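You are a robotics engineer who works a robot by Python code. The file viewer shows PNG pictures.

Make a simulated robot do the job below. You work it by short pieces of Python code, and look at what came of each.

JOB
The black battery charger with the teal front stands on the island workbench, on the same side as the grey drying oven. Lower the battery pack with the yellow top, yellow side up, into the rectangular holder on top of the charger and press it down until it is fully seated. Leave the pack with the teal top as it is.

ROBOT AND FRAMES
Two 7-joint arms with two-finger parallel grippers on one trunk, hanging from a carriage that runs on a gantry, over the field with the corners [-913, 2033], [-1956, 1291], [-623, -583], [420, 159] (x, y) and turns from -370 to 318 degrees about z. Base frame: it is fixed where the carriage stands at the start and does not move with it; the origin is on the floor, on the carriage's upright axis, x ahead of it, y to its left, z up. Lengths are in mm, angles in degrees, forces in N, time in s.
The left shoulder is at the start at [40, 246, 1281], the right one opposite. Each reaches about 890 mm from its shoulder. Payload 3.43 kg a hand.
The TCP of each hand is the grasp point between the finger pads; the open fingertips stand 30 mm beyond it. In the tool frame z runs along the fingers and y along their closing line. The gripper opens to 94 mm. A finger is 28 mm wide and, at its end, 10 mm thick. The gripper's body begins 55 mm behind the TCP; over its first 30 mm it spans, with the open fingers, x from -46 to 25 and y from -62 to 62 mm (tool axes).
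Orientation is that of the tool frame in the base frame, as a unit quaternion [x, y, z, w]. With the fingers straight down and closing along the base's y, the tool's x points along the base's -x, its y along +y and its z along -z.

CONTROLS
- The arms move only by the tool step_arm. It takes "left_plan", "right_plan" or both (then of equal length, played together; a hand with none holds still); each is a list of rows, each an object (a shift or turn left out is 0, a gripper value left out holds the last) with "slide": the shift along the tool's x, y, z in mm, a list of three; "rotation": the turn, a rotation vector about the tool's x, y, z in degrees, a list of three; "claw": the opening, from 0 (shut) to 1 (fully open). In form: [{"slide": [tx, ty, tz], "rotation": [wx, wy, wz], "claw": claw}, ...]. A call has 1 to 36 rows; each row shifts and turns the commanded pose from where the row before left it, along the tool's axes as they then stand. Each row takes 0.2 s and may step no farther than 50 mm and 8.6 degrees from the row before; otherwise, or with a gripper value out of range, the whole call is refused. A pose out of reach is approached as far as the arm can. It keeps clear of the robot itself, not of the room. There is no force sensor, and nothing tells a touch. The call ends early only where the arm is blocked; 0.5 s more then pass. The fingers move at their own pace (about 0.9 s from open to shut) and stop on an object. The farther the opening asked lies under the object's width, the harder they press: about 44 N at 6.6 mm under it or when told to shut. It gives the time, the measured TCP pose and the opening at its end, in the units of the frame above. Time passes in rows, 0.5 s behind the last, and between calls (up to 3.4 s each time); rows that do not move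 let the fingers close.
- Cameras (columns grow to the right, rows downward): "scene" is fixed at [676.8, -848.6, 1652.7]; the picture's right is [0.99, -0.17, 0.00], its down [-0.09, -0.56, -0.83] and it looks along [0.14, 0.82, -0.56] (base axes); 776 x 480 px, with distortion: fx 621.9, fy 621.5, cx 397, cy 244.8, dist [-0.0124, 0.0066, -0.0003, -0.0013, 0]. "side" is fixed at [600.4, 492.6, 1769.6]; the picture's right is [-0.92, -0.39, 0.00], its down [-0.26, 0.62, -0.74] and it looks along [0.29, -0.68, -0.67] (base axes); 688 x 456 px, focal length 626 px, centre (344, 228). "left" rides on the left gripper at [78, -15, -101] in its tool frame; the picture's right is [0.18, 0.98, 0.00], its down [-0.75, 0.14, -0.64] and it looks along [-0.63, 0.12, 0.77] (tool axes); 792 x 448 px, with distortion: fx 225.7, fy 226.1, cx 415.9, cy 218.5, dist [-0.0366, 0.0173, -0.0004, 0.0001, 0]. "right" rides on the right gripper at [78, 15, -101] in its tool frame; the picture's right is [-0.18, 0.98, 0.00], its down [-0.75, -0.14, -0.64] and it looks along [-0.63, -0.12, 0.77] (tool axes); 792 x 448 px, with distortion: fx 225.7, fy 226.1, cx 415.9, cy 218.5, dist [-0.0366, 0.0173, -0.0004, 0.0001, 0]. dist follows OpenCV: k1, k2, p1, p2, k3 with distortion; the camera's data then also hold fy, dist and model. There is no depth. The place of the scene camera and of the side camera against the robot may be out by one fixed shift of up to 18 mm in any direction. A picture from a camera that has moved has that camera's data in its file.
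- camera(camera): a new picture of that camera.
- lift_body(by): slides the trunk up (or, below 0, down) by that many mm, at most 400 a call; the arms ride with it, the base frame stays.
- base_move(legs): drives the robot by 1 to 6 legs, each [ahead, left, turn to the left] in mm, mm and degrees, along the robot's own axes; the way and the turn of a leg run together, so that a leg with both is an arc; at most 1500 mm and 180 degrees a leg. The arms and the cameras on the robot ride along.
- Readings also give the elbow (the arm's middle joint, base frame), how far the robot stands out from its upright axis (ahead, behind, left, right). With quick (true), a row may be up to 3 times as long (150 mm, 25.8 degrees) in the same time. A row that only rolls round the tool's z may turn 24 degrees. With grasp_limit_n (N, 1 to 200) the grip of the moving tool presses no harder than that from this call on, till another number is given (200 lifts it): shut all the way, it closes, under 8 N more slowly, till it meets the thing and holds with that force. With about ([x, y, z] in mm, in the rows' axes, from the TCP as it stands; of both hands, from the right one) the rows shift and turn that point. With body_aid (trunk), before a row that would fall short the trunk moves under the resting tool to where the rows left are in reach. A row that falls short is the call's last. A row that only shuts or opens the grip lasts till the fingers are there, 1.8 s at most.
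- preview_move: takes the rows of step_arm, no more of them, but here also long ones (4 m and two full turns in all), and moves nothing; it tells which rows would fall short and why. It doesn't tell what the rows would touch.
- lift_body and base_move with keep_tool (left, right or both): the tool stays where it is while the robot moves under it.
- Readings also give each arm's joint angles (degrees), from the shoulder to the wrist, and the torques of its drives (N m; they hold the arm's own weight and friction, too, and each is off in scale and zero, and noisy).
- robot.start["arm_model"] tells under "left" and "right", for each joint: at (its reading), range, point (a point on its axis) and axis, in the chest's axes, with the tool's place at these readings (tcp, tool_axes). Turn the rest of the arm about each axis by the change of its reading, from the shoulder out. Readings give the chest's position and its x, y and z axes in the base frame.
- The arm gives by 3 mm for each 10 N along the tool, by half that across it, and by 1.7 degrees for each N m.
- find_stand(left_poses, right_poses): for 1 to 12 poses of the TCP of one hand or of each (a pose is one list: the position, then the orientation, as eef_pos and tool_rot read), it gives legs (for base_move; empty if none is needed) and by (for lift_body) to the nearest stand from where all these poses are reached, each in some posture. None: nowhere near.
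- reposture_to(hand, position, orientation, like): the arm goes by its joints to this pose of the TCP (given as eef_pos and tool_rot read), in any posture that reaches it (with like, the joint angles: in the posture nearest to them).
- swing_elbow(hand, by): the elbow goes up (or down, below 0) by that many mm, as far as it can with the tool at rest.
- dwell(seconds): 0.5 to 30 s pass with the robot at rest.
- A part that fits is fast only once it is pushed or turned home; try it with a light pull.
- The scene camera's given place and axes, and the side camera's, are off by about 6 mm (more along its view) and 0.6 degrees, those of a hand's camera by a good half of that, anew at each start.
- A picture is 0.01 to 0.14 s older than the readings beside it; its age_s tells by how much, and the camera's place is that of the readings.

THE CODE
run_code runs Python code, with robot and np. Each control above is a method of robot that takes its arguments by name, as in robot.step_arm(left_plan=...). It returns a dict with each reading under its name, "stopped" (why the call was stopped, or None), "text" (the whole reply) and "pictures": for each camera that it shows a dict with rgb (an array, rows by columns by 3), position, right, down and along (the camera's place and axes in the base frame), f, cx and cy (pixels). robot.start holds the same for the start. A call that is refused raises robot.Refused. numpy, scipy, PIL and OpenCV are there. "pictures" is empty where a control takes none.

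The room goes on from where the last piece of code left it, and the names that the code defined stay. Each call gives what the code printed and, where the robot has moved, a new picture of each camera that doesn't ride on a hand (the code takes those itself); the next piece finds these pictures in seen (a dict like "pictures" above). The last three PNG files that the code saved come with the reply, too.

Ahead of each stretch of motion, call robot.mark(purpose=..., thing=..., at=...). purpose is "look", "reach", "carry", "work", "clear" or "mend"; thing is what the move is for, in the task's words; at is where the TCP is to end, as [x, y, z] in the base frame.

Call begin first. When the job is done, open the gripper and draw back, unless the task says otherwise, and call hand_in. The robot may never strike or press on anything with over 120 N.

Request:
begin()

```text
The code runs in /workdir/runs/start0.
t: 0.0
left_eef_pos: [542.2, 202.2, 1237.7]
left_tool_rot: [0.0, 1.0, 0.0, 0.0]
left_grip_width: 94.0
left_joint angles: [133.6, 22.6, -123.6, 81.5, -83.6, 41.0, 139.2]
left_joint torques: [21.63, -0.55, 8.94, -4.28, -0.09, 0.33, -0.06]
left_elbow: [285.1, 352.0, 1493.0]
right_eef_pos: [457.0, -313.9, 1300.6]
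right_tool_rot: [0.0, 1.0, 0.0, 0.001]
right_grip_width: 94.1
right_joint angles: [-22.1, 146.7, 37.1, 97.6, -81.4, 50.2, 131.8]
right_joint torques: [18.89, 7.51, 3.64, -5.76, -0.14, 0.03, -0.17]
right_elbow: [174.1, -417.0, 1542.5]
trunk travel left (down, up): [-434.0, 347.0]
robot x, y, heading: [-2.3, -0.3, 0.2]
stands out: [596.0, 94.0, 436.0, 500.0]
chest position: [0.3, 0.3, 1281.2]
chest axes: [[1.0, 0.0, 0.0], [0.0, 1.0, 0.0], [0.0, 0.0, 1.0]]
at 0 s; pictures: scene, side
```

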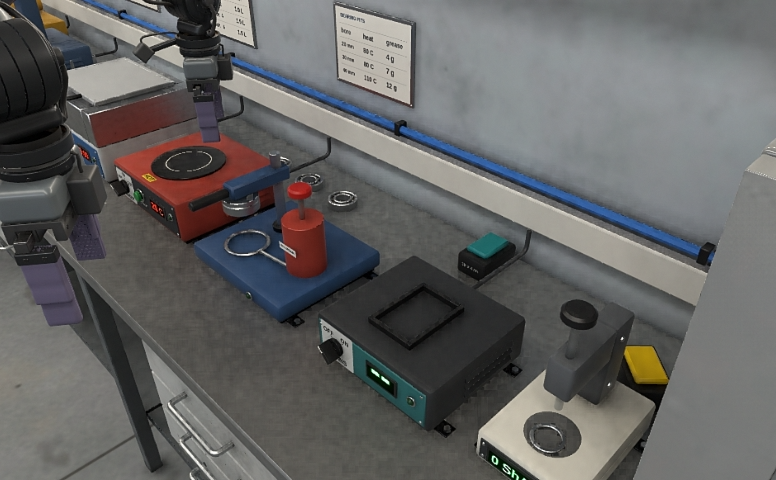

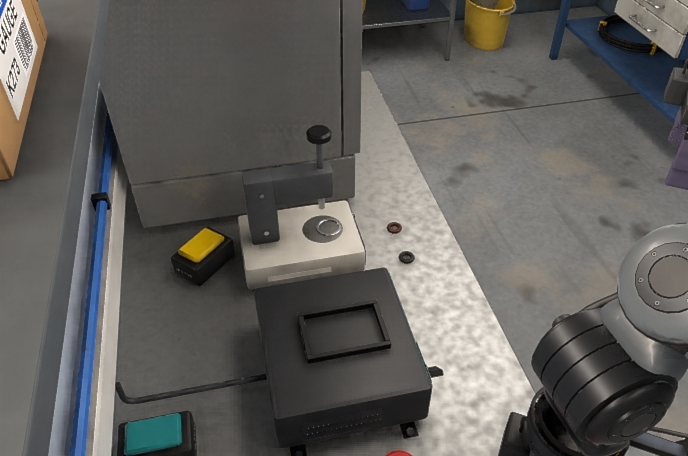

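```python
import numpy as np, cv2
from PIL import Image
s=robot.start
print(s.keys())
for k,v in s.items():
    if k not in('pictures','text'): print(k,v)
for c,p in s['pictures'].items():
    print(c,{k:v for k,v in p.items() if k!='rgb'})
def crop(p,box,sc,name):
    im=Image.fromarray(p['rgb']).crop(box); im=im.resize((int(im.width*sc),int(im.height*sc)),Image.BICUBIC); im.save(name)
P0=s['pictures']
crop(P0['scene'],(300,220,700,470),3,'a.png')
crop(P0['side'],(100,180,460,456),3,'b.png')
```

```text
dict_keys(['stopped', 'text', 't', 'left_eef_pos', 'left_tool_rot', 'left_grip_width', 'left_joint angles', 'left_joint torques', 'left_elbow', 'right_eef_pos', 'right_tool_rot', 'right_grip_width', 'right_joint angles', 'right_joint torques', 'right_elbow', 'trunk travel left (down, up)', 'robot x, y, heading', 'stands out', 'chest position', 'chest axes', 'pictures', 'arm_model'])
stopped None
t 0.0
left_eef_pos [542.2, 202.2, 1237.7]
left_tool_rot [0.0, 1.0, 0.0, 0.0]
left_grip_width 94.0
left_joint angles [133.6, 22.6, -123.6, 81.5, -83.6, 41.0, 139.2]
left_joint torques [21.63, -0.55, 8.94, -4.28, -0.09, 0.33, -0.06]
left_elbow [285.1, 352.0, 1493.0]
right_eef_pos [457.0, -313.9, 1300.6]
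right_tool_rot [0.0, 1.0, 0.0, 0.001]
right_grip_width 94.1
right_joint angles [-22.1, 146.7, 37.1, 97.6, -81.4, 50.2, 131.8]
right_joint torques [18.89, 7.51, 3.64, -5.76, -0.14, 0.03, -0.17]
right_elbow [174.1, -417.0, 1542.5]
trunk travel left (down, up) [-434.0, 347.0]
robot x, y, heading [-2.3, -0.3, 0.2]
stands out [596.0, 94.0, 436.0, 500.0]
chest position [0.3, 0.3, 1281.2]
chest axes [[1.0, 0.0, 0.0], [0.0, 1.0, 0.0], [0.0, 0.0, 1.0]]
arm_model {'left': {'at': [133.58, 22.62, -123.57, 81.53, -83.65, 40.99, 139.16], 'range': [[-66.0, 170.0], [-23.0, 147.0], [-147.0, 147.0], [2.0, 144.0], [-84.0, 84.0], [-115.0, 115.0], [-172.0, 172.0]], 'point': [[40.0, 173.2, 0.0], [40.0, 246.2, 0.0], [108.0, 285.3, 64.7], [285.7, 352.4, 210.0], [503.2, 168.6, 206.8], [541.9, 202.1, 147.8], [541.9, 202.2, 92.8]], 'axis': [[0.0, -1.0, 0.0], [-0.6894, 0.0, 0.7244], [-0.6687, -0.3846, -0.6363], [0.4204, 0.5104, -0.7502], [-0.571, -0.4937, -0.6559], [-0.6543, 0.7562, 0.0004], [0.0004, -0.0002, 1.0]], 'slides': [False, False, False, False, False, False, False], 'tcp': [541.8, 202.2, -42.2], 'tool_axes': [[-1.0, -0.0004, 0.0004], [-0.0004, 1.0, 0.0002], [-0.0004, 0.0002, -1.0]]}, 'right': {'at': [-22.1, 146.68, 37.12, 97.62, -81.43, 50.19, 131.76], 'range': [[-66.0, 170.0], [-23.0, 147.0], [-147.0, 147.0], [2.0, 144.0], [-84.0, 84.0], [-115.0, 115.0], [-172.0, 172.0]], 'point': [[40.0, -173.2, 0.0], [40.0, -246.2, 0.0], [71.9, -302.0, 78.7], [173.5, -416.5, 262.5], [417.3, -269.4, 259.6], [457.2, -314.2, 209.5], [457.2, -314.2, 154.5]], 'axis': [[0.0, -1.0, 0.0], [-0.9265, 0.0, 0.3762], [0.3143, -0.5494, 0.7742], [-0.3944, 0.6663, 0.6329], [0.426, -0.4777, 0.7683], [0.7464, 0.6655, -0.0001], [0.0001, -0.0002, -1.0]], 'slides': [False, False, False, False, False, False, False], 'tcp':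 [457.3, -314.3, 19.5], 'tool_axes': [[-1.0, 0.0006, -0.0001], [0.0006, 1.0, -0.0002], [0.0001, -0.0002, -1.0]]}}
scene {'position': array([ 676.8, -848.6, 1652.7]), 'right': array([ 0.9862, -0.1656,  0.    ]), 'down': array([-0.0932, -0.5551, -0.8266]), 'along': array([ 0.1368,  0.8152, -0.5628]), 'f': 621.9, 'cx': 397.0, 'cy': 244.8, 'fy': 621.5, 'dist': array([-0.0124,  0.0066, -0.0003, -0.0013,  0.    ]), 'model': 'radial', 'age_s': 0.039}
right {'position': array([ 380.6, -300.1, 1401.9]), 'right': array([ 1.852e-01,  9.827e-01, -7.000e-04]), 'down': array([ 0.7523, -0.1414,  0.6435]), 'along': array([ 0.6323, -0.1198, -0.7654]), 'f': 225.7, 'cx': 415.9, 'cy': 218.5, 'fy': 226.1, 'dist': array([-0.0366,  0.0173, -0.0004,  0.0001,  0.    ]), 'model': 'radial', 'age_s': 0.022}
left {'position': array([ 463.7,  187.2, 1339.3]), 'right': array([-0.1845,  0.9828,  0.001 ]), 'down': array([0.754 , 0.1409, 0.6416]), 'along': array([ 0.6305,  0.1192, -0.767 ]), 'f': 225.7, 'cx': 415.9, 'cy': 218.5, 'fy': 226.1, 'dist': array([-0.0366,  0.0173, -0.0004,  0.0001,  0.    ]), 'model': 'radial', 'age_s': 0.045}
side {'position': array([ 600.4,  492.6, 1769.6]), 'right': array([-0.9222, -0.3867,  0.    ]), 'down': array([-0.2609,  0.6222, -0.7381]), 'along': array([ 0.2854, -0.6806, -0.6747]), 'f': 626.4, 'cx': 344.0, 'cy': 228.0, 'age_s': 0.05}
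at 0 s; pictures: a.png, b.png
```

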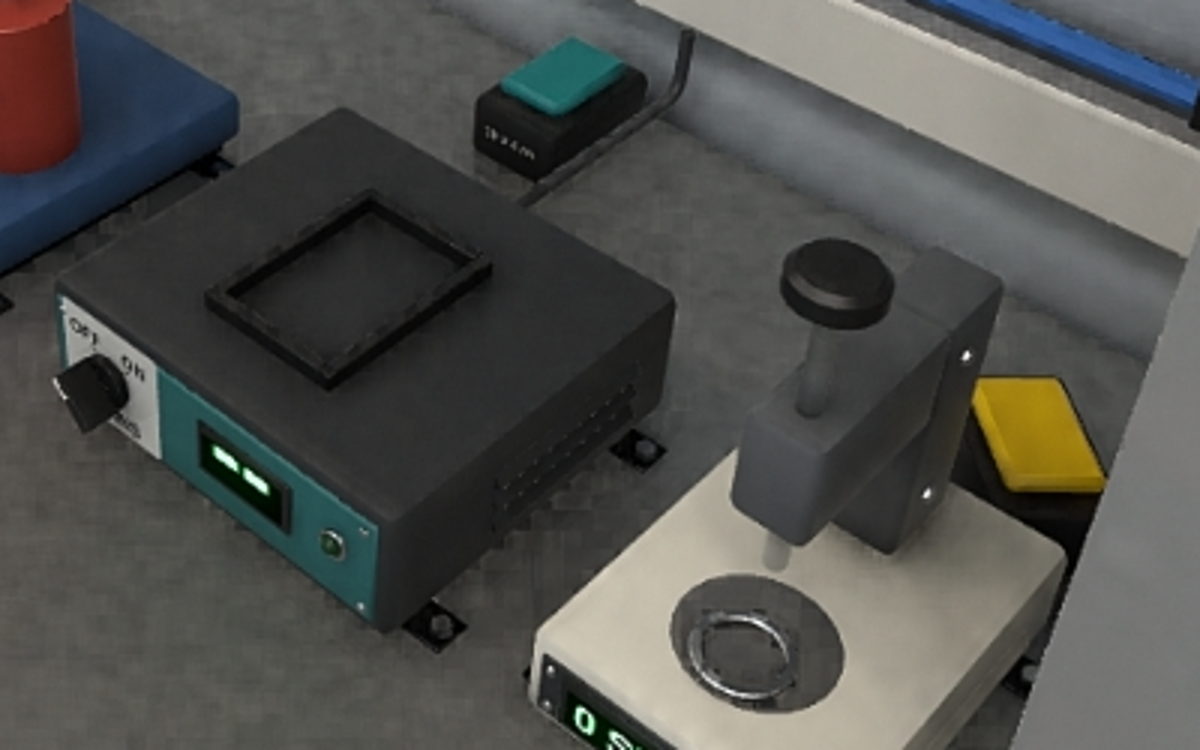

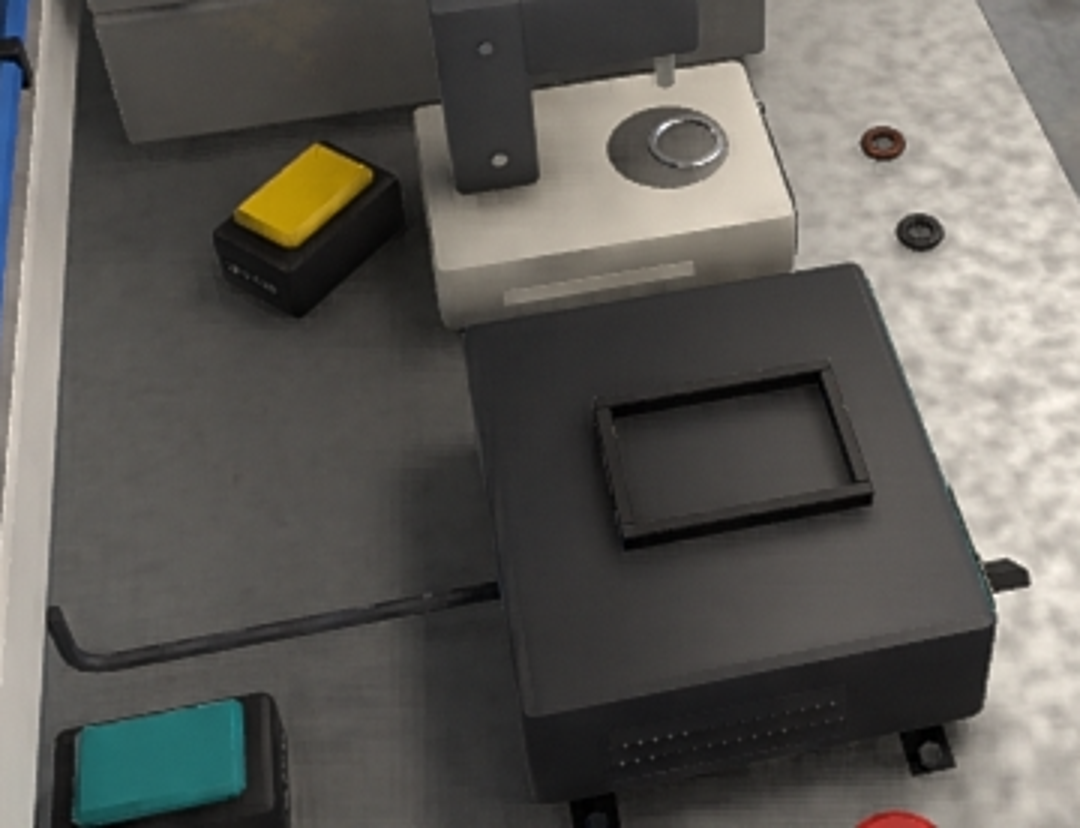

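```python
Image.fromarray(P0['right']['rgb']).resize((1584,896),Image.BICUBIC).save('r.png')
def crop(p,box,sc,name,gamma=1.0):
    a=p['rgb'].astype(float)/255
    a=(a**gamma*255).astype(np.uint8)
    im=Image.fromarray(a).crop(box); im=im.resize((int(im.width*sc),int(im.height*sc)),Image.BICUBIC); im.save(name)
crop(P0['scene'],(350,270,480,360),9,'a.png',0.55)
crop(P0['side'],(285,290,405,375),9,'b.png',0.55)
```

```text
at 0 s; pictures: r.png, a.png, b.png
```

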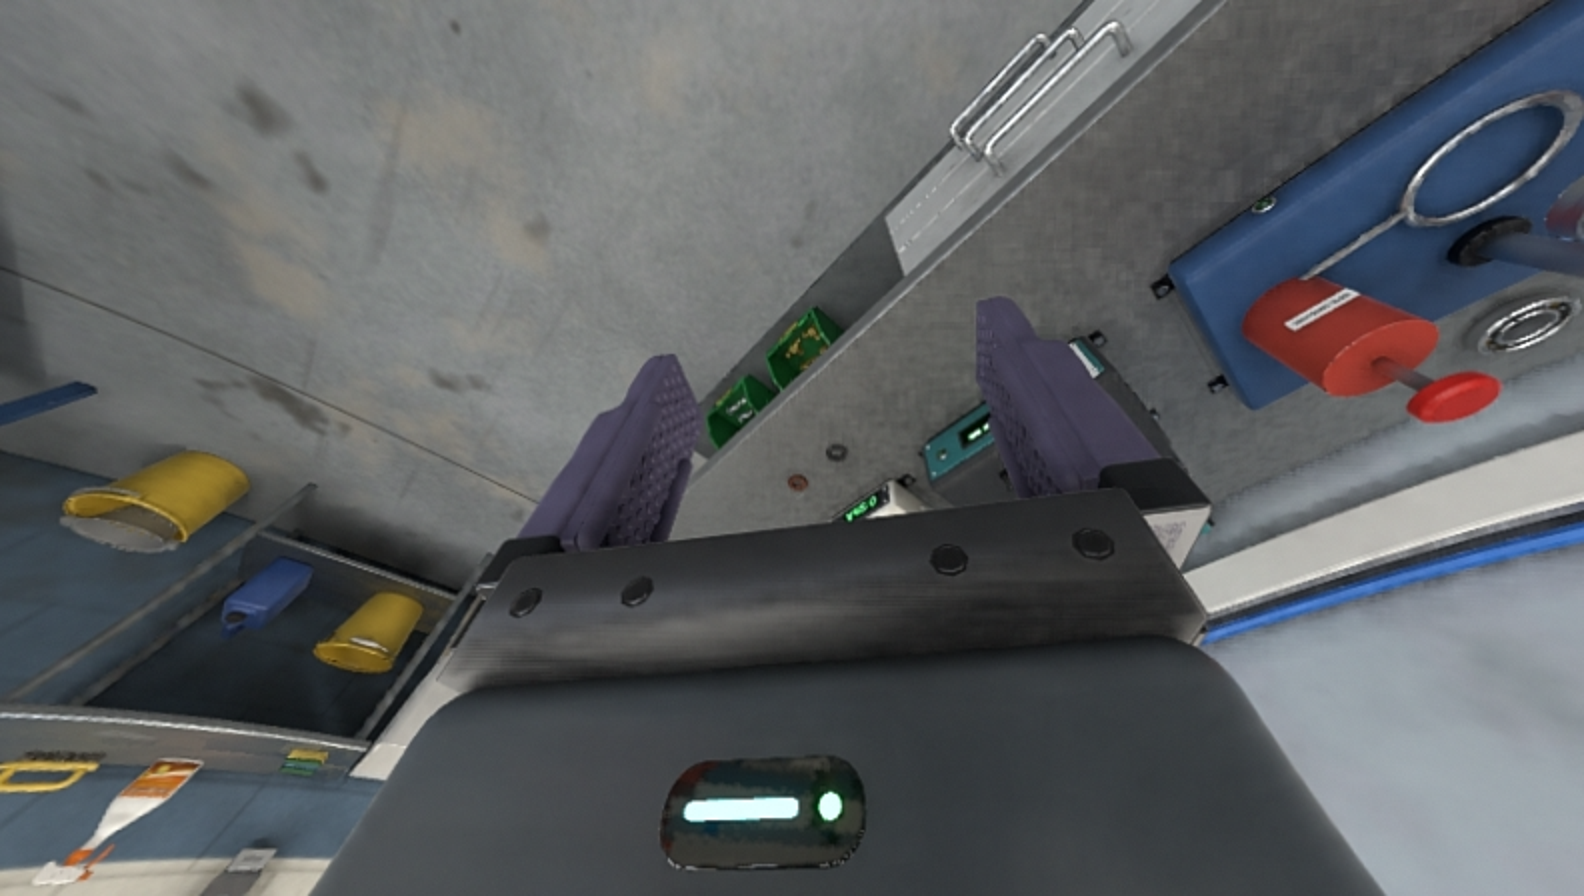

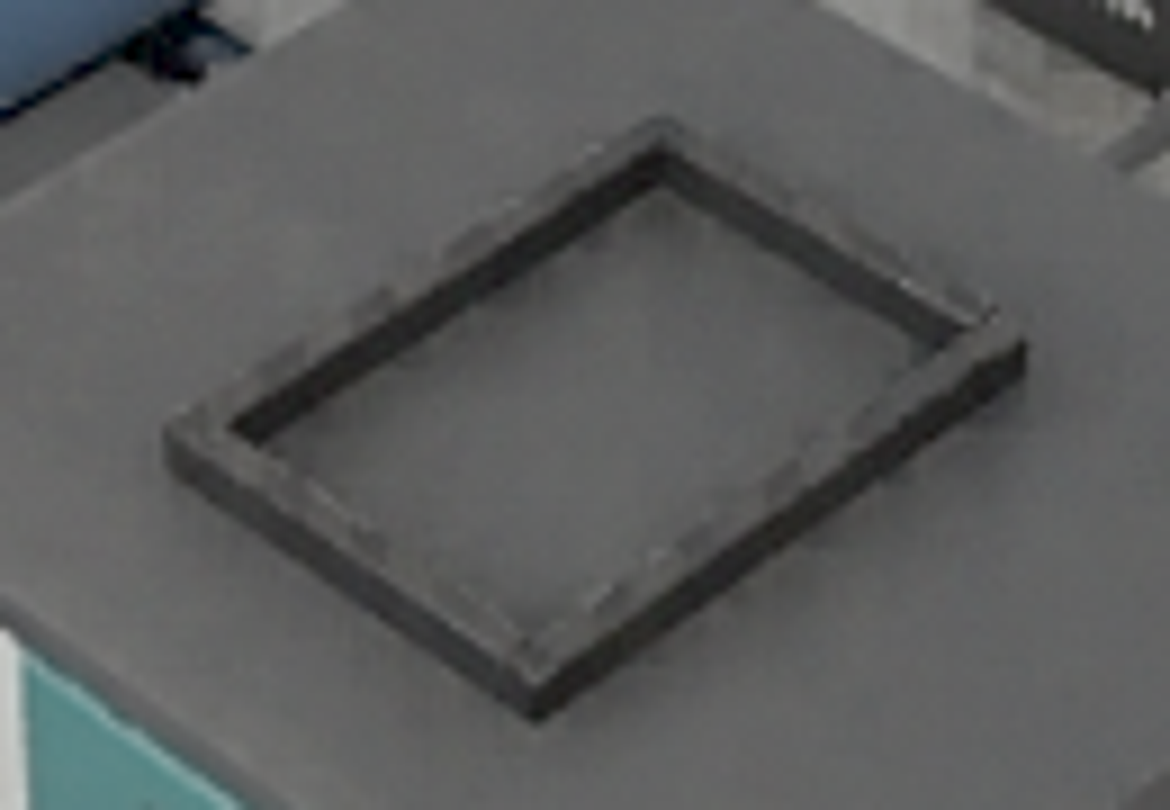

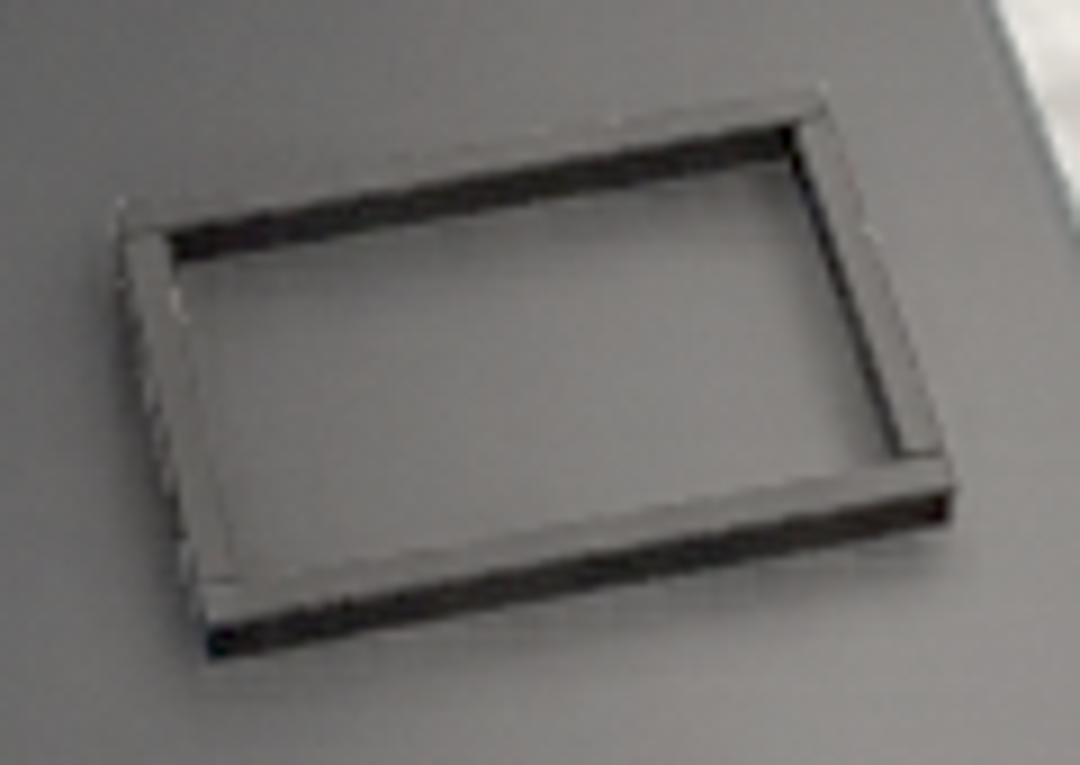

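```python
crop(P0['scene'],(600,325,690,415),10,'a.png',0.55)
crop(P0['side'],(160,215,250,295),10,'b.png',0.55)
Image.fromarray(P0['left']['rgb']).resize((1584,896),Image.BICUBIC).save('l.png')
```

```text
at 0 s; pictures: a.png, b.png, l.png
```

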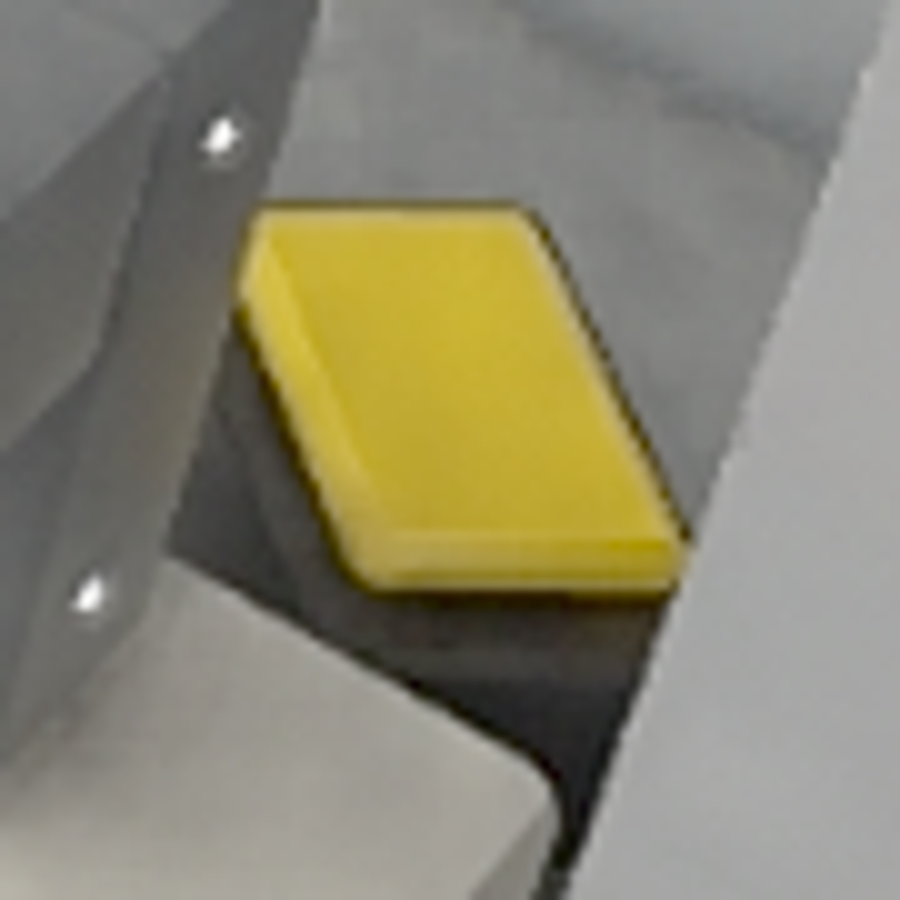

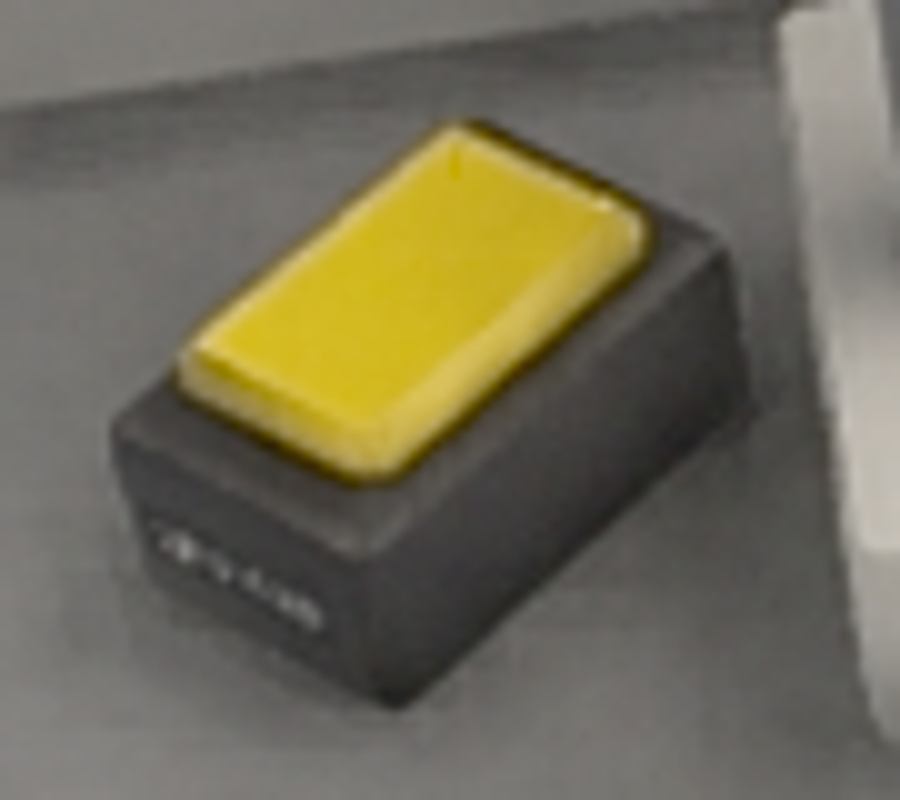

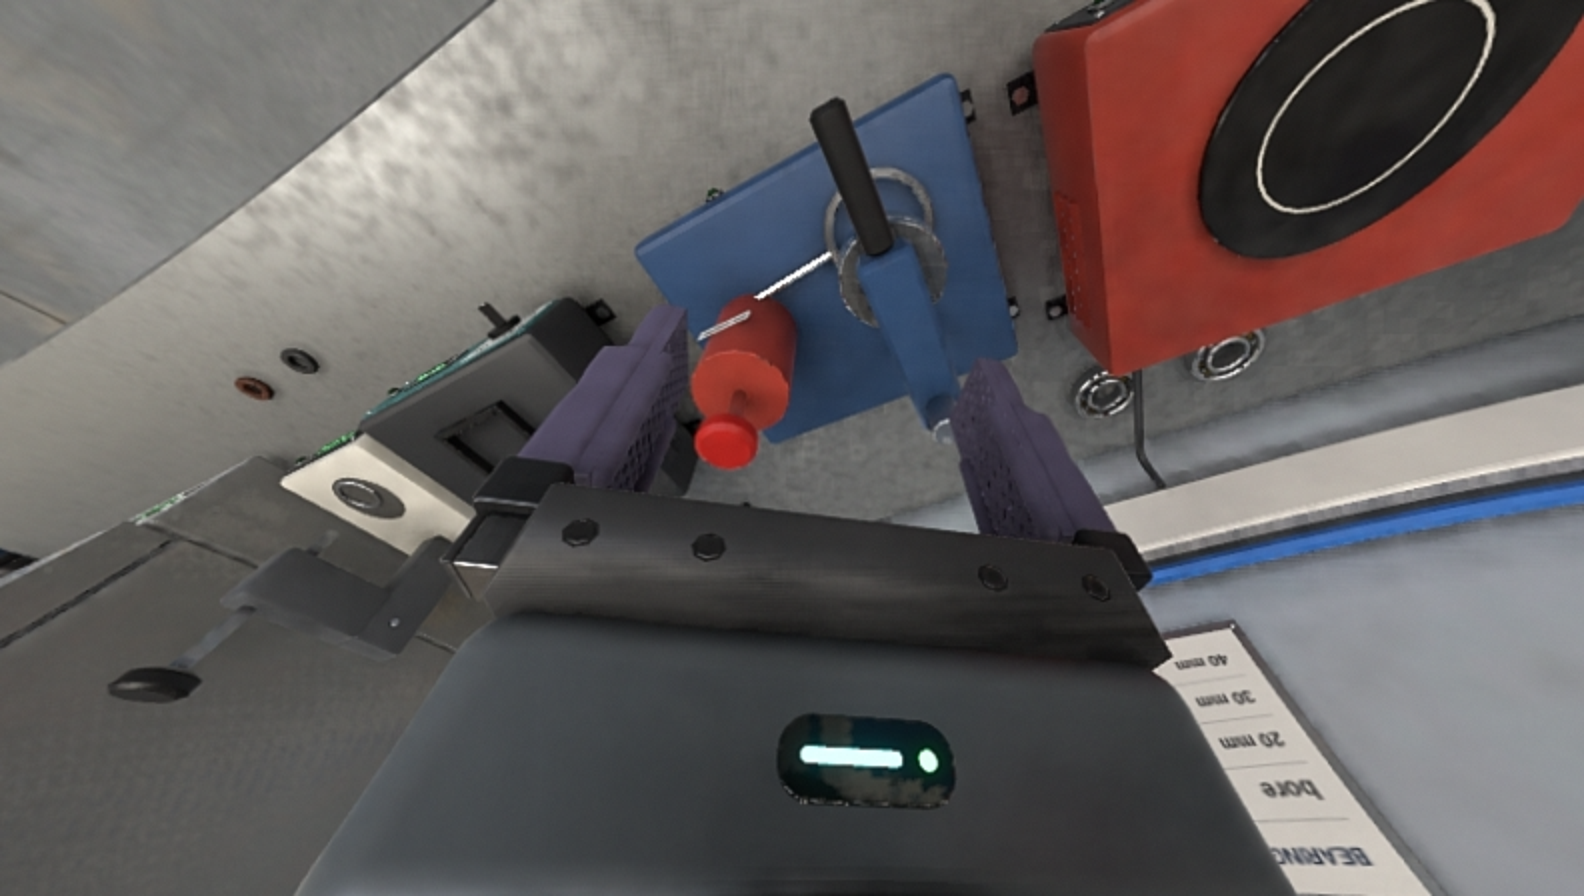

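```python
from scipy.spatial.transform import Rotation as Rot
from scipy.optimize import least_squares
np.set_printoptions(precision=1,suppress=True,linewidth=160)
def Kd(p):
    K=np.array([[p['f'],0,p['cx']],[0,p.get('fy',p['f']),p['cy']],[0,0,1.]])
    return K,np.array(p.get('dist',np.zeros(5)),float)
def Rc(p): return np.array([p['right'],p['down'],p['along']],float)
def ray(p,uv):
    K,d=Kd(p)
    x=cv2.undistortPointsIter(np.array(uv,float).reshape(1,1,2),K,d,None,None,(3,100,1e-10)).ravel()
    v=Rc(p).T@np.array([x[0],x[1],1]); return np.array(p['position'],float),v/np.linalg.norm(v)
def proj(p,X):
    K,d=Kd(p); X=np.atleast_2d(np.array(X,float))
    Xc=(X-p['position'])@Rc(p).T
    x=Xc[:,0]/Xc[:,2]; y=Xc[:,1]/Xc[:,2]; r2=x*x+y*y
    rad=1+d[0]*r2+d[1]*r2*r2+d[4]*r2**3
    xd=x*rad+2*d[2]*x*y+d[3]*(r2+2*x*x); yd=y*rad+d[2]*(r2+2*y*y)+2*d[3]*x*y
    return np.c_[K[0,0]*xd+K[0,2],K[1,1]*yd+K[1,2]]
def tri(obs):
    A=np.zeros((3,3));b=np.zeros(3);rs=[]
    for p,uv in obs:
        o,v=ray(p,uv);M=np.eye(3)-np.outer(v,v);A+=M;b+=M@o;rs.append((o,M))
    X=np.linalg.solve(A,b); return X,[round(float(np.linalg.norm(M@(X-o))),1) for o,M in rs]
def onz(p,uv,z):
    o,v=ray(p,uv); return o+v*(z-o[2])/v[2]
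def cu(box,sc,uv): return (box[0]+uv[0]/sc-0.5,box[1]+uv[1]/sc-0.5)
sc,sd=P0['scene'],P0['side']
H={'A':((660,120),(205,625)),'B':((1025,335),(120,215)),'C':((535,680),(822,95)),'D':((165,430),(955,480))}
HP={}
for k,(a,b) in H.items():
    HP[k],e=tri([(sc,cu((350,270),9,a)),(sd,cu((285,290),9,b))]);print(k,HP[k],e)
for a,b in ['AB','BC','CD','DA']:
    d=HP[b]-HP[a];print(a,b,np.linalg.norm(d),np.degrees(np.arctan2(d[1],d[0])))
Y={'1':((265,215),(365,430)),'2':((525,212),(190,350)),'3':((680,540),(455,128)),'4':((385,535),(615,205))}
YP={}
for k,(a,b) in Y.items():
    YP[k],e=tri([(sc,cu((600,325),10,a)),(sd,cu((160,215),10,b))]);print(k,YP[k],e)
for a,b in ['12','23','34','41']:
    d=YP[b]-YP[a];print(a,b,np.linalg.norm(d),np.degrees(np.arctan2(d[1],d[0])))
print('knob',tri([(sc,(579,310)),(sd,(318.5,132))]))
print('ring',tri([(sc,(546.5,437)),(sd,(329,227))]))
print('teal',tri([(sc,(487.5,244)),(sd,(153,432))]))
print('foot',tri([(sc,cu((300,220),3,(215,165))),(sd,cu((100,180),3,(598,820)))]))
print('red',tri([(sc,(299,189)),(sd,(398,458))]))
```

```text
A [866.7  -5.9 986.1] [2.8, 2.8]
B [919.6 -80.5 985.7] [2.0, 2.0]
C [ 813.6 -155.9  985.7] [1.9, 1.9]
D [760.4 -82.3 987.1] [3.1, 3.1]
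A B 91.47493709423145 -54.67928344776708
B C 130.0980190754245 -144.57350674231947
C D 90.8658997474443 125.83370112843106
D A 130.91810509111784 35.698483479950504
1 [1177.4 -165.9  934.9] [0.6, 0.6]
2 [1220.7 -172.1  934.2] [0.3, 0.3]
3 [1207.6 -245.1  934.6] [0.3, 0.3]
4 [1163.9 -236.3  935.6] [2.1, 2.1]
1 2 43.71662264775002 -8.041055947308173
2 3 74.19529960073862 -100.18882554212291
3 4 44.537722358746315 168.57156397870796
4 1 71.60139835630291 79.14249437065665
knob (array([ 987.9, -320.4, 1168.6]), [0.8, 0.8])
ring (array([ 975.7, -328.5,  946.7]), [0.8, 0.8])
teal (array([1037.5,  164.5,  934.9]), [2.0, 2.0])
foot (array([808. , 110.9, 932.5]), [21.8, 21.8])
red (array([ 671.5,  151.4, 1105.1]), [6.2, 6.2])
at 0 s; pictures: none, as the robot has not moved
```

```python
u=np.array([np.cos(np.radians(35.4)),np.sin(np.radians(35.4)),0]); w=np.array([-u[1],u[0],0])
def uw(X): return np.array([X@u,X@w,X[2]])
print('foot',tri([(sc,cu((300,220),3,(215,165))),(sd,cu((100,180),3,(598,820)))]))
for z in (925,922,928):
    pts=[onz(sd,cu((160,215),10,a),z) for a in [(112,425),(365,560),(732,250)]]
    print(z,pts,np.linalg.norm(pts[0]-pts[1]),np.linalg.norm(pts[2]-pts[1]))
for z in (875,880,885,890):
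    print(z,[onz(sd,cu((160,215),10,a),z) for a in [(400,712),(757,405)]])
print('orings',tri([(P0['left'],(299/2,360/2)),(P0['right'],(836/2,452/2)),(sd,(406.5,257))]),tri([(P0['left'],(254/2,388/2)),(P0['right'],(797/2,482/2)),(sd,(394,227))]))
Image.fromarray(sd['rgb']).resize((1376,912),Image.BICUBIC).save('a.png')
Image.fromarray(sc['rgb']).resize((1552,960),Image.BICUBIC).save('b.png')
print(uw(np.array([840,-81,986.])),uw(np.array([1192,-205,935.])))
```

```text
foot (array([808. , 110.9, 932.5]), [21.8, 21.8])
925 [array([1230. , -156.5,  925. ]), array([1166.3, -144.9,  925. ]), array([1145.8, -244.3,  925. ])] 64.83605505001503 101.49897219149744
922 [array([1232.3, -158.8,  922. ]), array([1168.3, -147.1,  922. ]), array([1147.8, -246.9,  922. ])] 65.06635124365734 101.85949423338046
928 [array([1227.8, -154.2,  928. ]), array([1164.3, -142.6,  928. ]), array([1143.9, -241.7,  928. ])] 64.60575885637317 101.13845014961426
875 [array([1171.5, -150.7,  875. ]), array([1150.4, -250.2,  875. ])]
880 [array([1168.3, -147.1,  880. ]), array([1147.3, -246. ,  880. ])]
885 [array([1165.1, -143.5,  885. ]), array([1144.2, -241.9,  885. ])]
890 [array([1161.9, -139.9,  890. ]), array([1141.1, -237.7,  890. ])]
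orings (array([ 834.1, -376.1,  883.7]), [3.8, 5.7, 7.5]) (array([ 886.7, -449.8,  884.3]), [4.7, 5.7, 7.4])
[ 637.8 -552.6  986. ] [ 852.9 -857.6  935. ]
at 0 s; pictures: a.png, b.png
```

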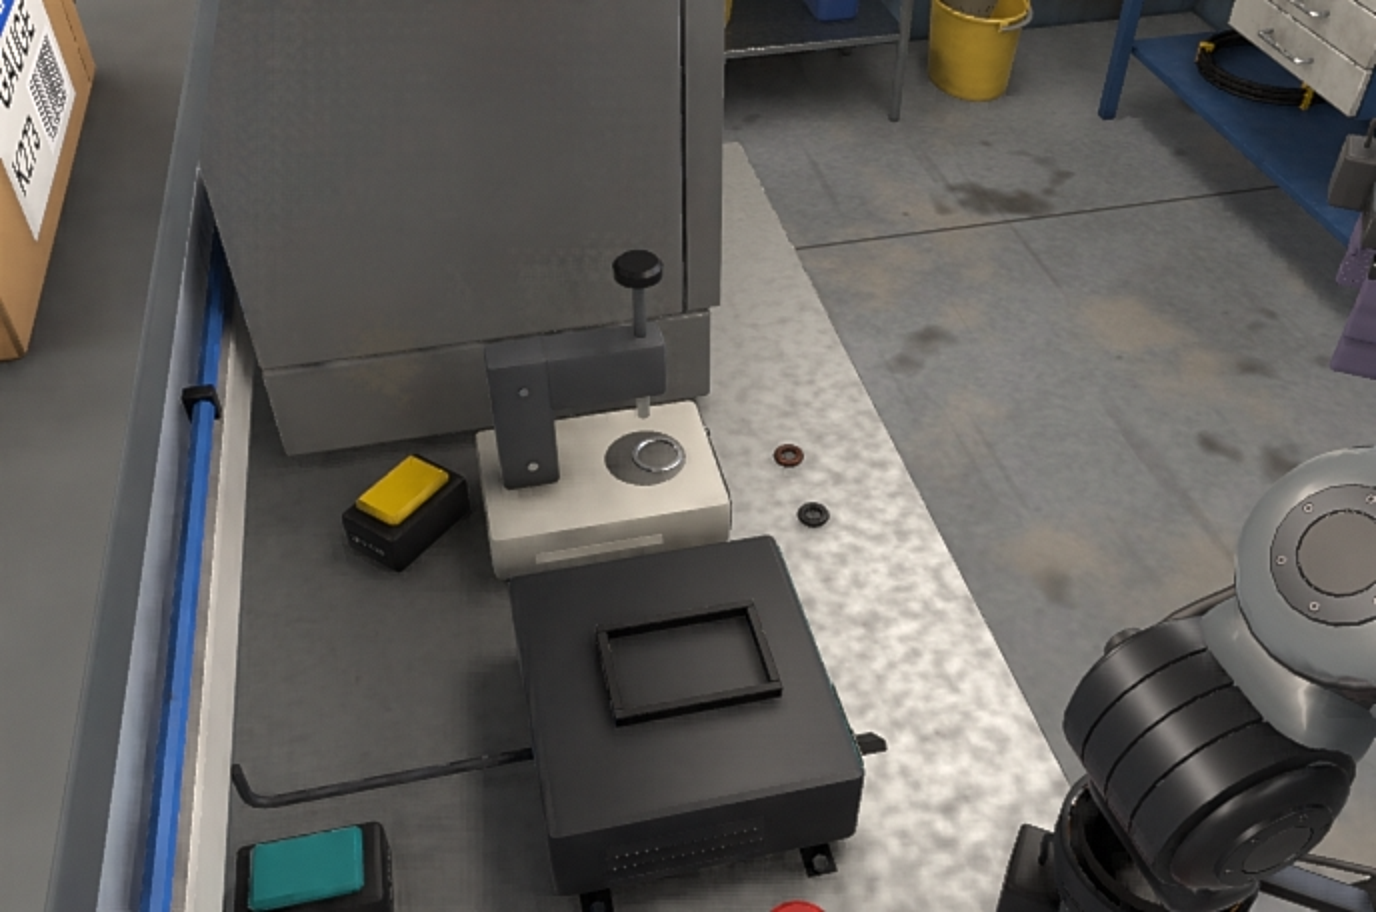

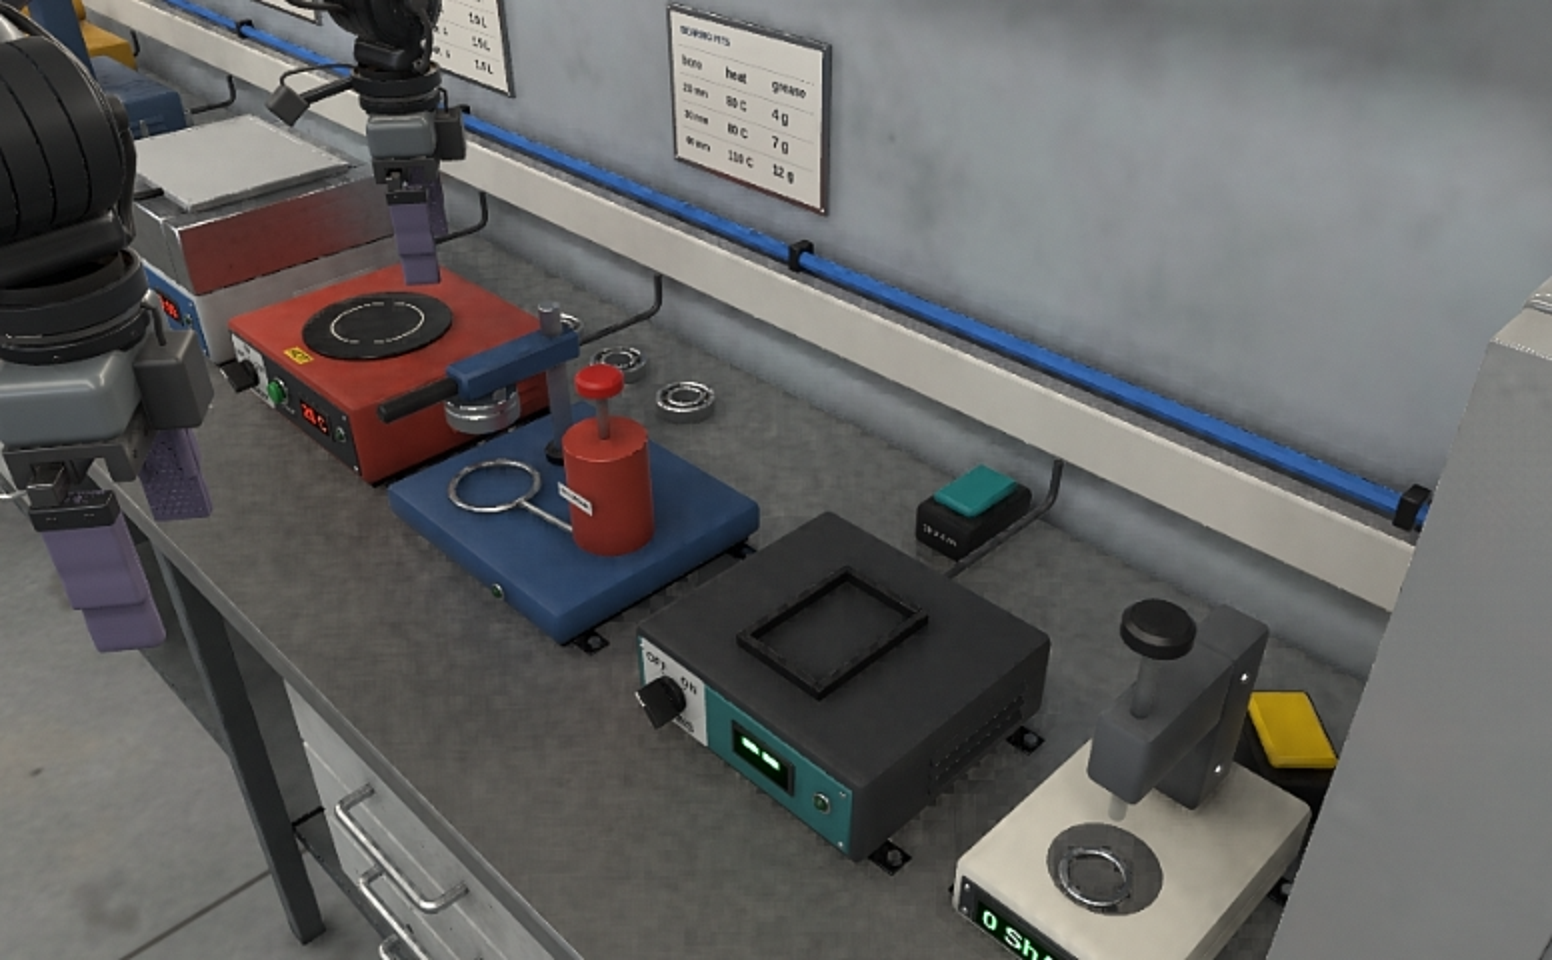

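```python
h=lambda a:(a[0]/2-0.25,a[1]/2-0.25)
zb=881
print('oven base',[uw(onz(sd,h(a),zb)) for a in [(287,455),(710,394)]])
print('bench edge',[uw(onz(sd,h(a),zb)) for a in [(740,143),(1065,780)]],[uw(onz(sc,h(a),zb)) for a in [(582,958),(170,560)]])
print('wall foot',[uw(onz(sc,h(a),zb)) for a in [(1380,690),(1050,520),(700,335)]])
print('clip',[uw(tri([(sc,h((1412,492))),(sd,h((200,392)))])[0]),tri([(sc,h((1412,492))),(sd,h((200,392)))])[1]])
print('cable top',uw(tri([(sc,h((1058,462))),(sd,h((237,768)))])[0]),tri([(sc,h((1058,462))),(sd,h((237,768)))])[1])
for nm,a,b in [('col top back oven side',(1268,625),(487,345)),('col top back left',(1225,604),(492,372)),('knob',(1158,620),(637,264)),('base corner',(1310,808),(476,433)),('base corner fl',(958,865),(728,505)),('charger back/oven',(1049,637),(510,580)),('charger back/left',(829,512),(552,836)),('charger front left',(638,630),(864,768)),('charger front oven',(858,785),(773,536))]:
    X,e=tri([(sc,h(a)),(sd,h(b))]);print(nm,uw(X),X,e)
def onu(p,uv,U):
    o,v=ray(p,uv); return o+v*(U-o@u)/(v@u)
def onw(p,uv,W):
    o,v=ray(p,uv); return o+v*(W-o@w)/(v@w)
print('cams',uw(sd['position']),uw(sc['position']))
for k in YP: print(uw(YP[k]))
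for z in (1300,1350,1400,1450,1500): print('shelf edge',z,[uw(onz(sd,h(a),z)) for a in [(195,0),(48,910)]],[uw(onz(sd,h(a),z)) for a in [(215,0),(95,910)]])
for k in ('left','right'): print(k,uw(np.array(s[k+'_eef_pos'])))
print([uw(np.array([*a,0])) for a in [[-913, 2033], [-1956, 1291], [-623, -583], [420, 159]]])
```

```text
oven base [array([ 973.8, -989.5,  881. ]), array([ 516. , -989.9,  881. ])]
bench edge [array([  341.9, -1534.6,   881. ]), array([ 346.8, -443.6,  881. ])] [array([ 336.1, -593.4,  881. ]), array([320.4,  78.3, 881. ])]
wall foot [array([1006.9, -876.7,  881. ]), array([1013.3, -513.8,  881. ]), array([1033.1,   72.3,  881. ])]
clip [array([1002.3, -849.8, 1084.6]), [0.3, 0.3]]
cable top [ 983.4 -532.1  977.3] [0.8, 0.8]
col top back oven side [ 755.  -850.5 1093.1] [1108.1 -255.9 1093.1] [0.1, 0.1]
col top back left [ 755.7 -816.4 1090.5] [1088.9 -227.7 1090.5] [1.7, 1.7]
knob [ 619.8 -833.3 1169. ] [ 987.9 -320.2 1169. ] [1.1, 1.1]
base corner [ 775.3 -910.6  940.3] [1159.5 -293.2  940.3] [1.3, 1.3]
base corner fl [ 552.3 -757.7  937.9] [ 889.1 -297.6  937.9] [2.3, 2.3]
charger back/oven [ 765.2 -678.3  971.1] [1016.6 -109.6  971.1] [1.4, 1.4]
charger back/left [ 763.8 -427.3  973.7] [870.1  94.2 973.7] [2.1, 2.1]
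charger front left [ 529.4 -432.7  972.6] [682.2 -46.1 972.6] [3.0, 3.0]
charger front oven [ 532.6 -677.5  972.9] [ 826.6 -243.7  972.9] [1.9, 1.9]
cams [ 774.8   53.7 1769.6] [   60.1 -1083.8  1652.7]
[ 863.6 -817.3  934.9]
[ 895.3 -847.4  934.2]
[ 842.3 -899.3  934.6]
[ 811.9 -866.8  935.6]
shelf edge 1300 [array([  970.2, -1157.2,  1300. ]), array([ 969.6, -242.3, 1300. ])] [array([  952.2, -1153.1,  1300. ]), array([ 951.3, -238.2, 1300. ])]
shelf edge 1350 [array([  949.4, -1028.2,  1350. ]), array([ 948.8, -210.8, 1350. ])] [array([  933.3, -1024.6,  1350. ]), array([ 932.5, -207.1, 1350. ])]
shelf edge 1400 [array([ 928.6, -899.3, 1400. ]), array([ 928.1, -179.3, 1400. ])] [array([ 914.4, -896.1, 1400. ]), array([ 913.7, -176. , 1400. ])]
shelf edge 1450 [array([ 907.8, -770.4, 1450. ]), array([ 907.3, -147.7, 1450. ])] [array([ 895.5, -767.6, 1450. ]), array([ 894.9, -145. , 1450. ])]
shelf edge 1500 [array([ 887. , -641.4, 1500. ]), array([ 886.6, -116.2, 1500. ])] [array([ 876.6, -639.1, 1500. ]), array([ 876.1, -113.9, 1500. ])]
left [ 559.1 -149.3 1237.7]
right [ 190.7 -520.6 1300.6]
[array([ 433.5, 2186. ,    0. ]), array([-846.5, 2185.4,    0. ]), array([-845.5, -114.3,    0. ]), array([ 434.5, -113.7,    0. ])]
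at 0 s; pictures: none, as the robot has not moved
```

```python
def toolR(xdeg,tilt=None):
    x=np.array([np.cos(np.radians(xdeg)),np.sin(np.radians(xdeg)),0]);z=np.array([0,0,-1.]);return np.c_[x,np.cross(z,x),z]
def pose(p,R): return [float(a) for a in p]+[float(a) for a in Rot.from_matrix(R).as_quat()]
def B(U,W,Z): return U*u+W*w+np.array([0,0,Z])
pk=np.array([1190,-203,931.]); hd=np.array([840,-81,1023.])
for nm,a,b in [('opt2',258.5,215.4),('opt1',78.5,35.4)]:
    ps=[pose(pk,toolR(a)),pose(pk+[0,0,130],toolR(a)),pose(hd,toolR(b)),pose(hd+[0,0,100],toolR(b))]
    for hand in('right','left'):
        try:
            r=robot.find_stand(**{hand+'_poses':ps}); print(nm,hand,r['text'])
        except Exception as e: print(nm,hand,e)
print('oven top',uw(onw(sc,h((1490,342)),-990)),uw(onw(sc,h((1551,362)),-990)))
for z,U in [(1313,952),(1363,928),(1420,908),(1470,887),(1520,866)]:
    print(z,proj(sc,[B(U,W,z) for W in(-1000,-800,-500)]).tolist())
print('duct',[uw(onu(sc,h(a),983)) for a in [(1415,548),(1392,610),(1058,410),(1058,462)]])
print('duct side',[uw(onu(sd,h(a),983)) for a in [(195,910),(225,910)]])
print('wall top of scene',[uw(onu(sc,h(a),1015)) for a in [(1551,0),(1300,0),(1000,0)]])
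```

```text
opt2 right legs: [[417.4, 156.8, 0.0], [0.0, 0.0, 30.0]]
by: 0.0
opt2 left legs: [[393.7, 139.9, 0.0], [0.0, 0.0, -90.0]]
by: 0.0
opt1 right legs: [[417.4, 156.8, 0.0], [0.0, 0.0, 30.0]]
by: 0.0
opt1 left legs: [[393.7, 139.9, 0.0], [0.0, 0.0, -90.0]]
by: 0.0
oven top [ 469.5 -990.  1468.2] [ 570.9 -990.  1422.3]
1313 [[861.0593059230772, 157.77204823990712], [700.8163444882043, 113.02438586494355], [526.0098216024859, 64.35504117331669]]
1363 [[873.5497754587086, 125.39230546773364], [703.4715814493795, 82.8692475098826], [520.9171348871478, 37.37381275179777]]
1420 [[891.306076898752, 81.88688575628635], [709.196363337639, 43.390556855549846], [517.3726978179376, 2.964194660524811]]
1470 [[908.157023916926, 39.49252477460914], [713.5945986347392, 5.500509553467623], [512.6032496327025, -29.54063219668018]]
1520 [[927.3387872851789, -8.673242464023815], [718.4766823824956, -36.659701182185245], [507.39427549462255, -64.97316459759776]]
duct [array([ 983. , -870.5, 1049.3]), array([ 983. , -869.6,  983.7]), array([ 983. , -523.5, 1033.7]), array([ 983. , -531.7,  976.8])]
duct side [array([ 983. , -374.5, 1059.5]), array([ 983. , -409.8,  993.9])]
wall top of scene [array([1015. , -831.4, 1461.7]), array([1015. , -662.6, 1434.3]), array([1015. , -387.7, 1389.9])]
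at 0 s; pictures: scene, side
```

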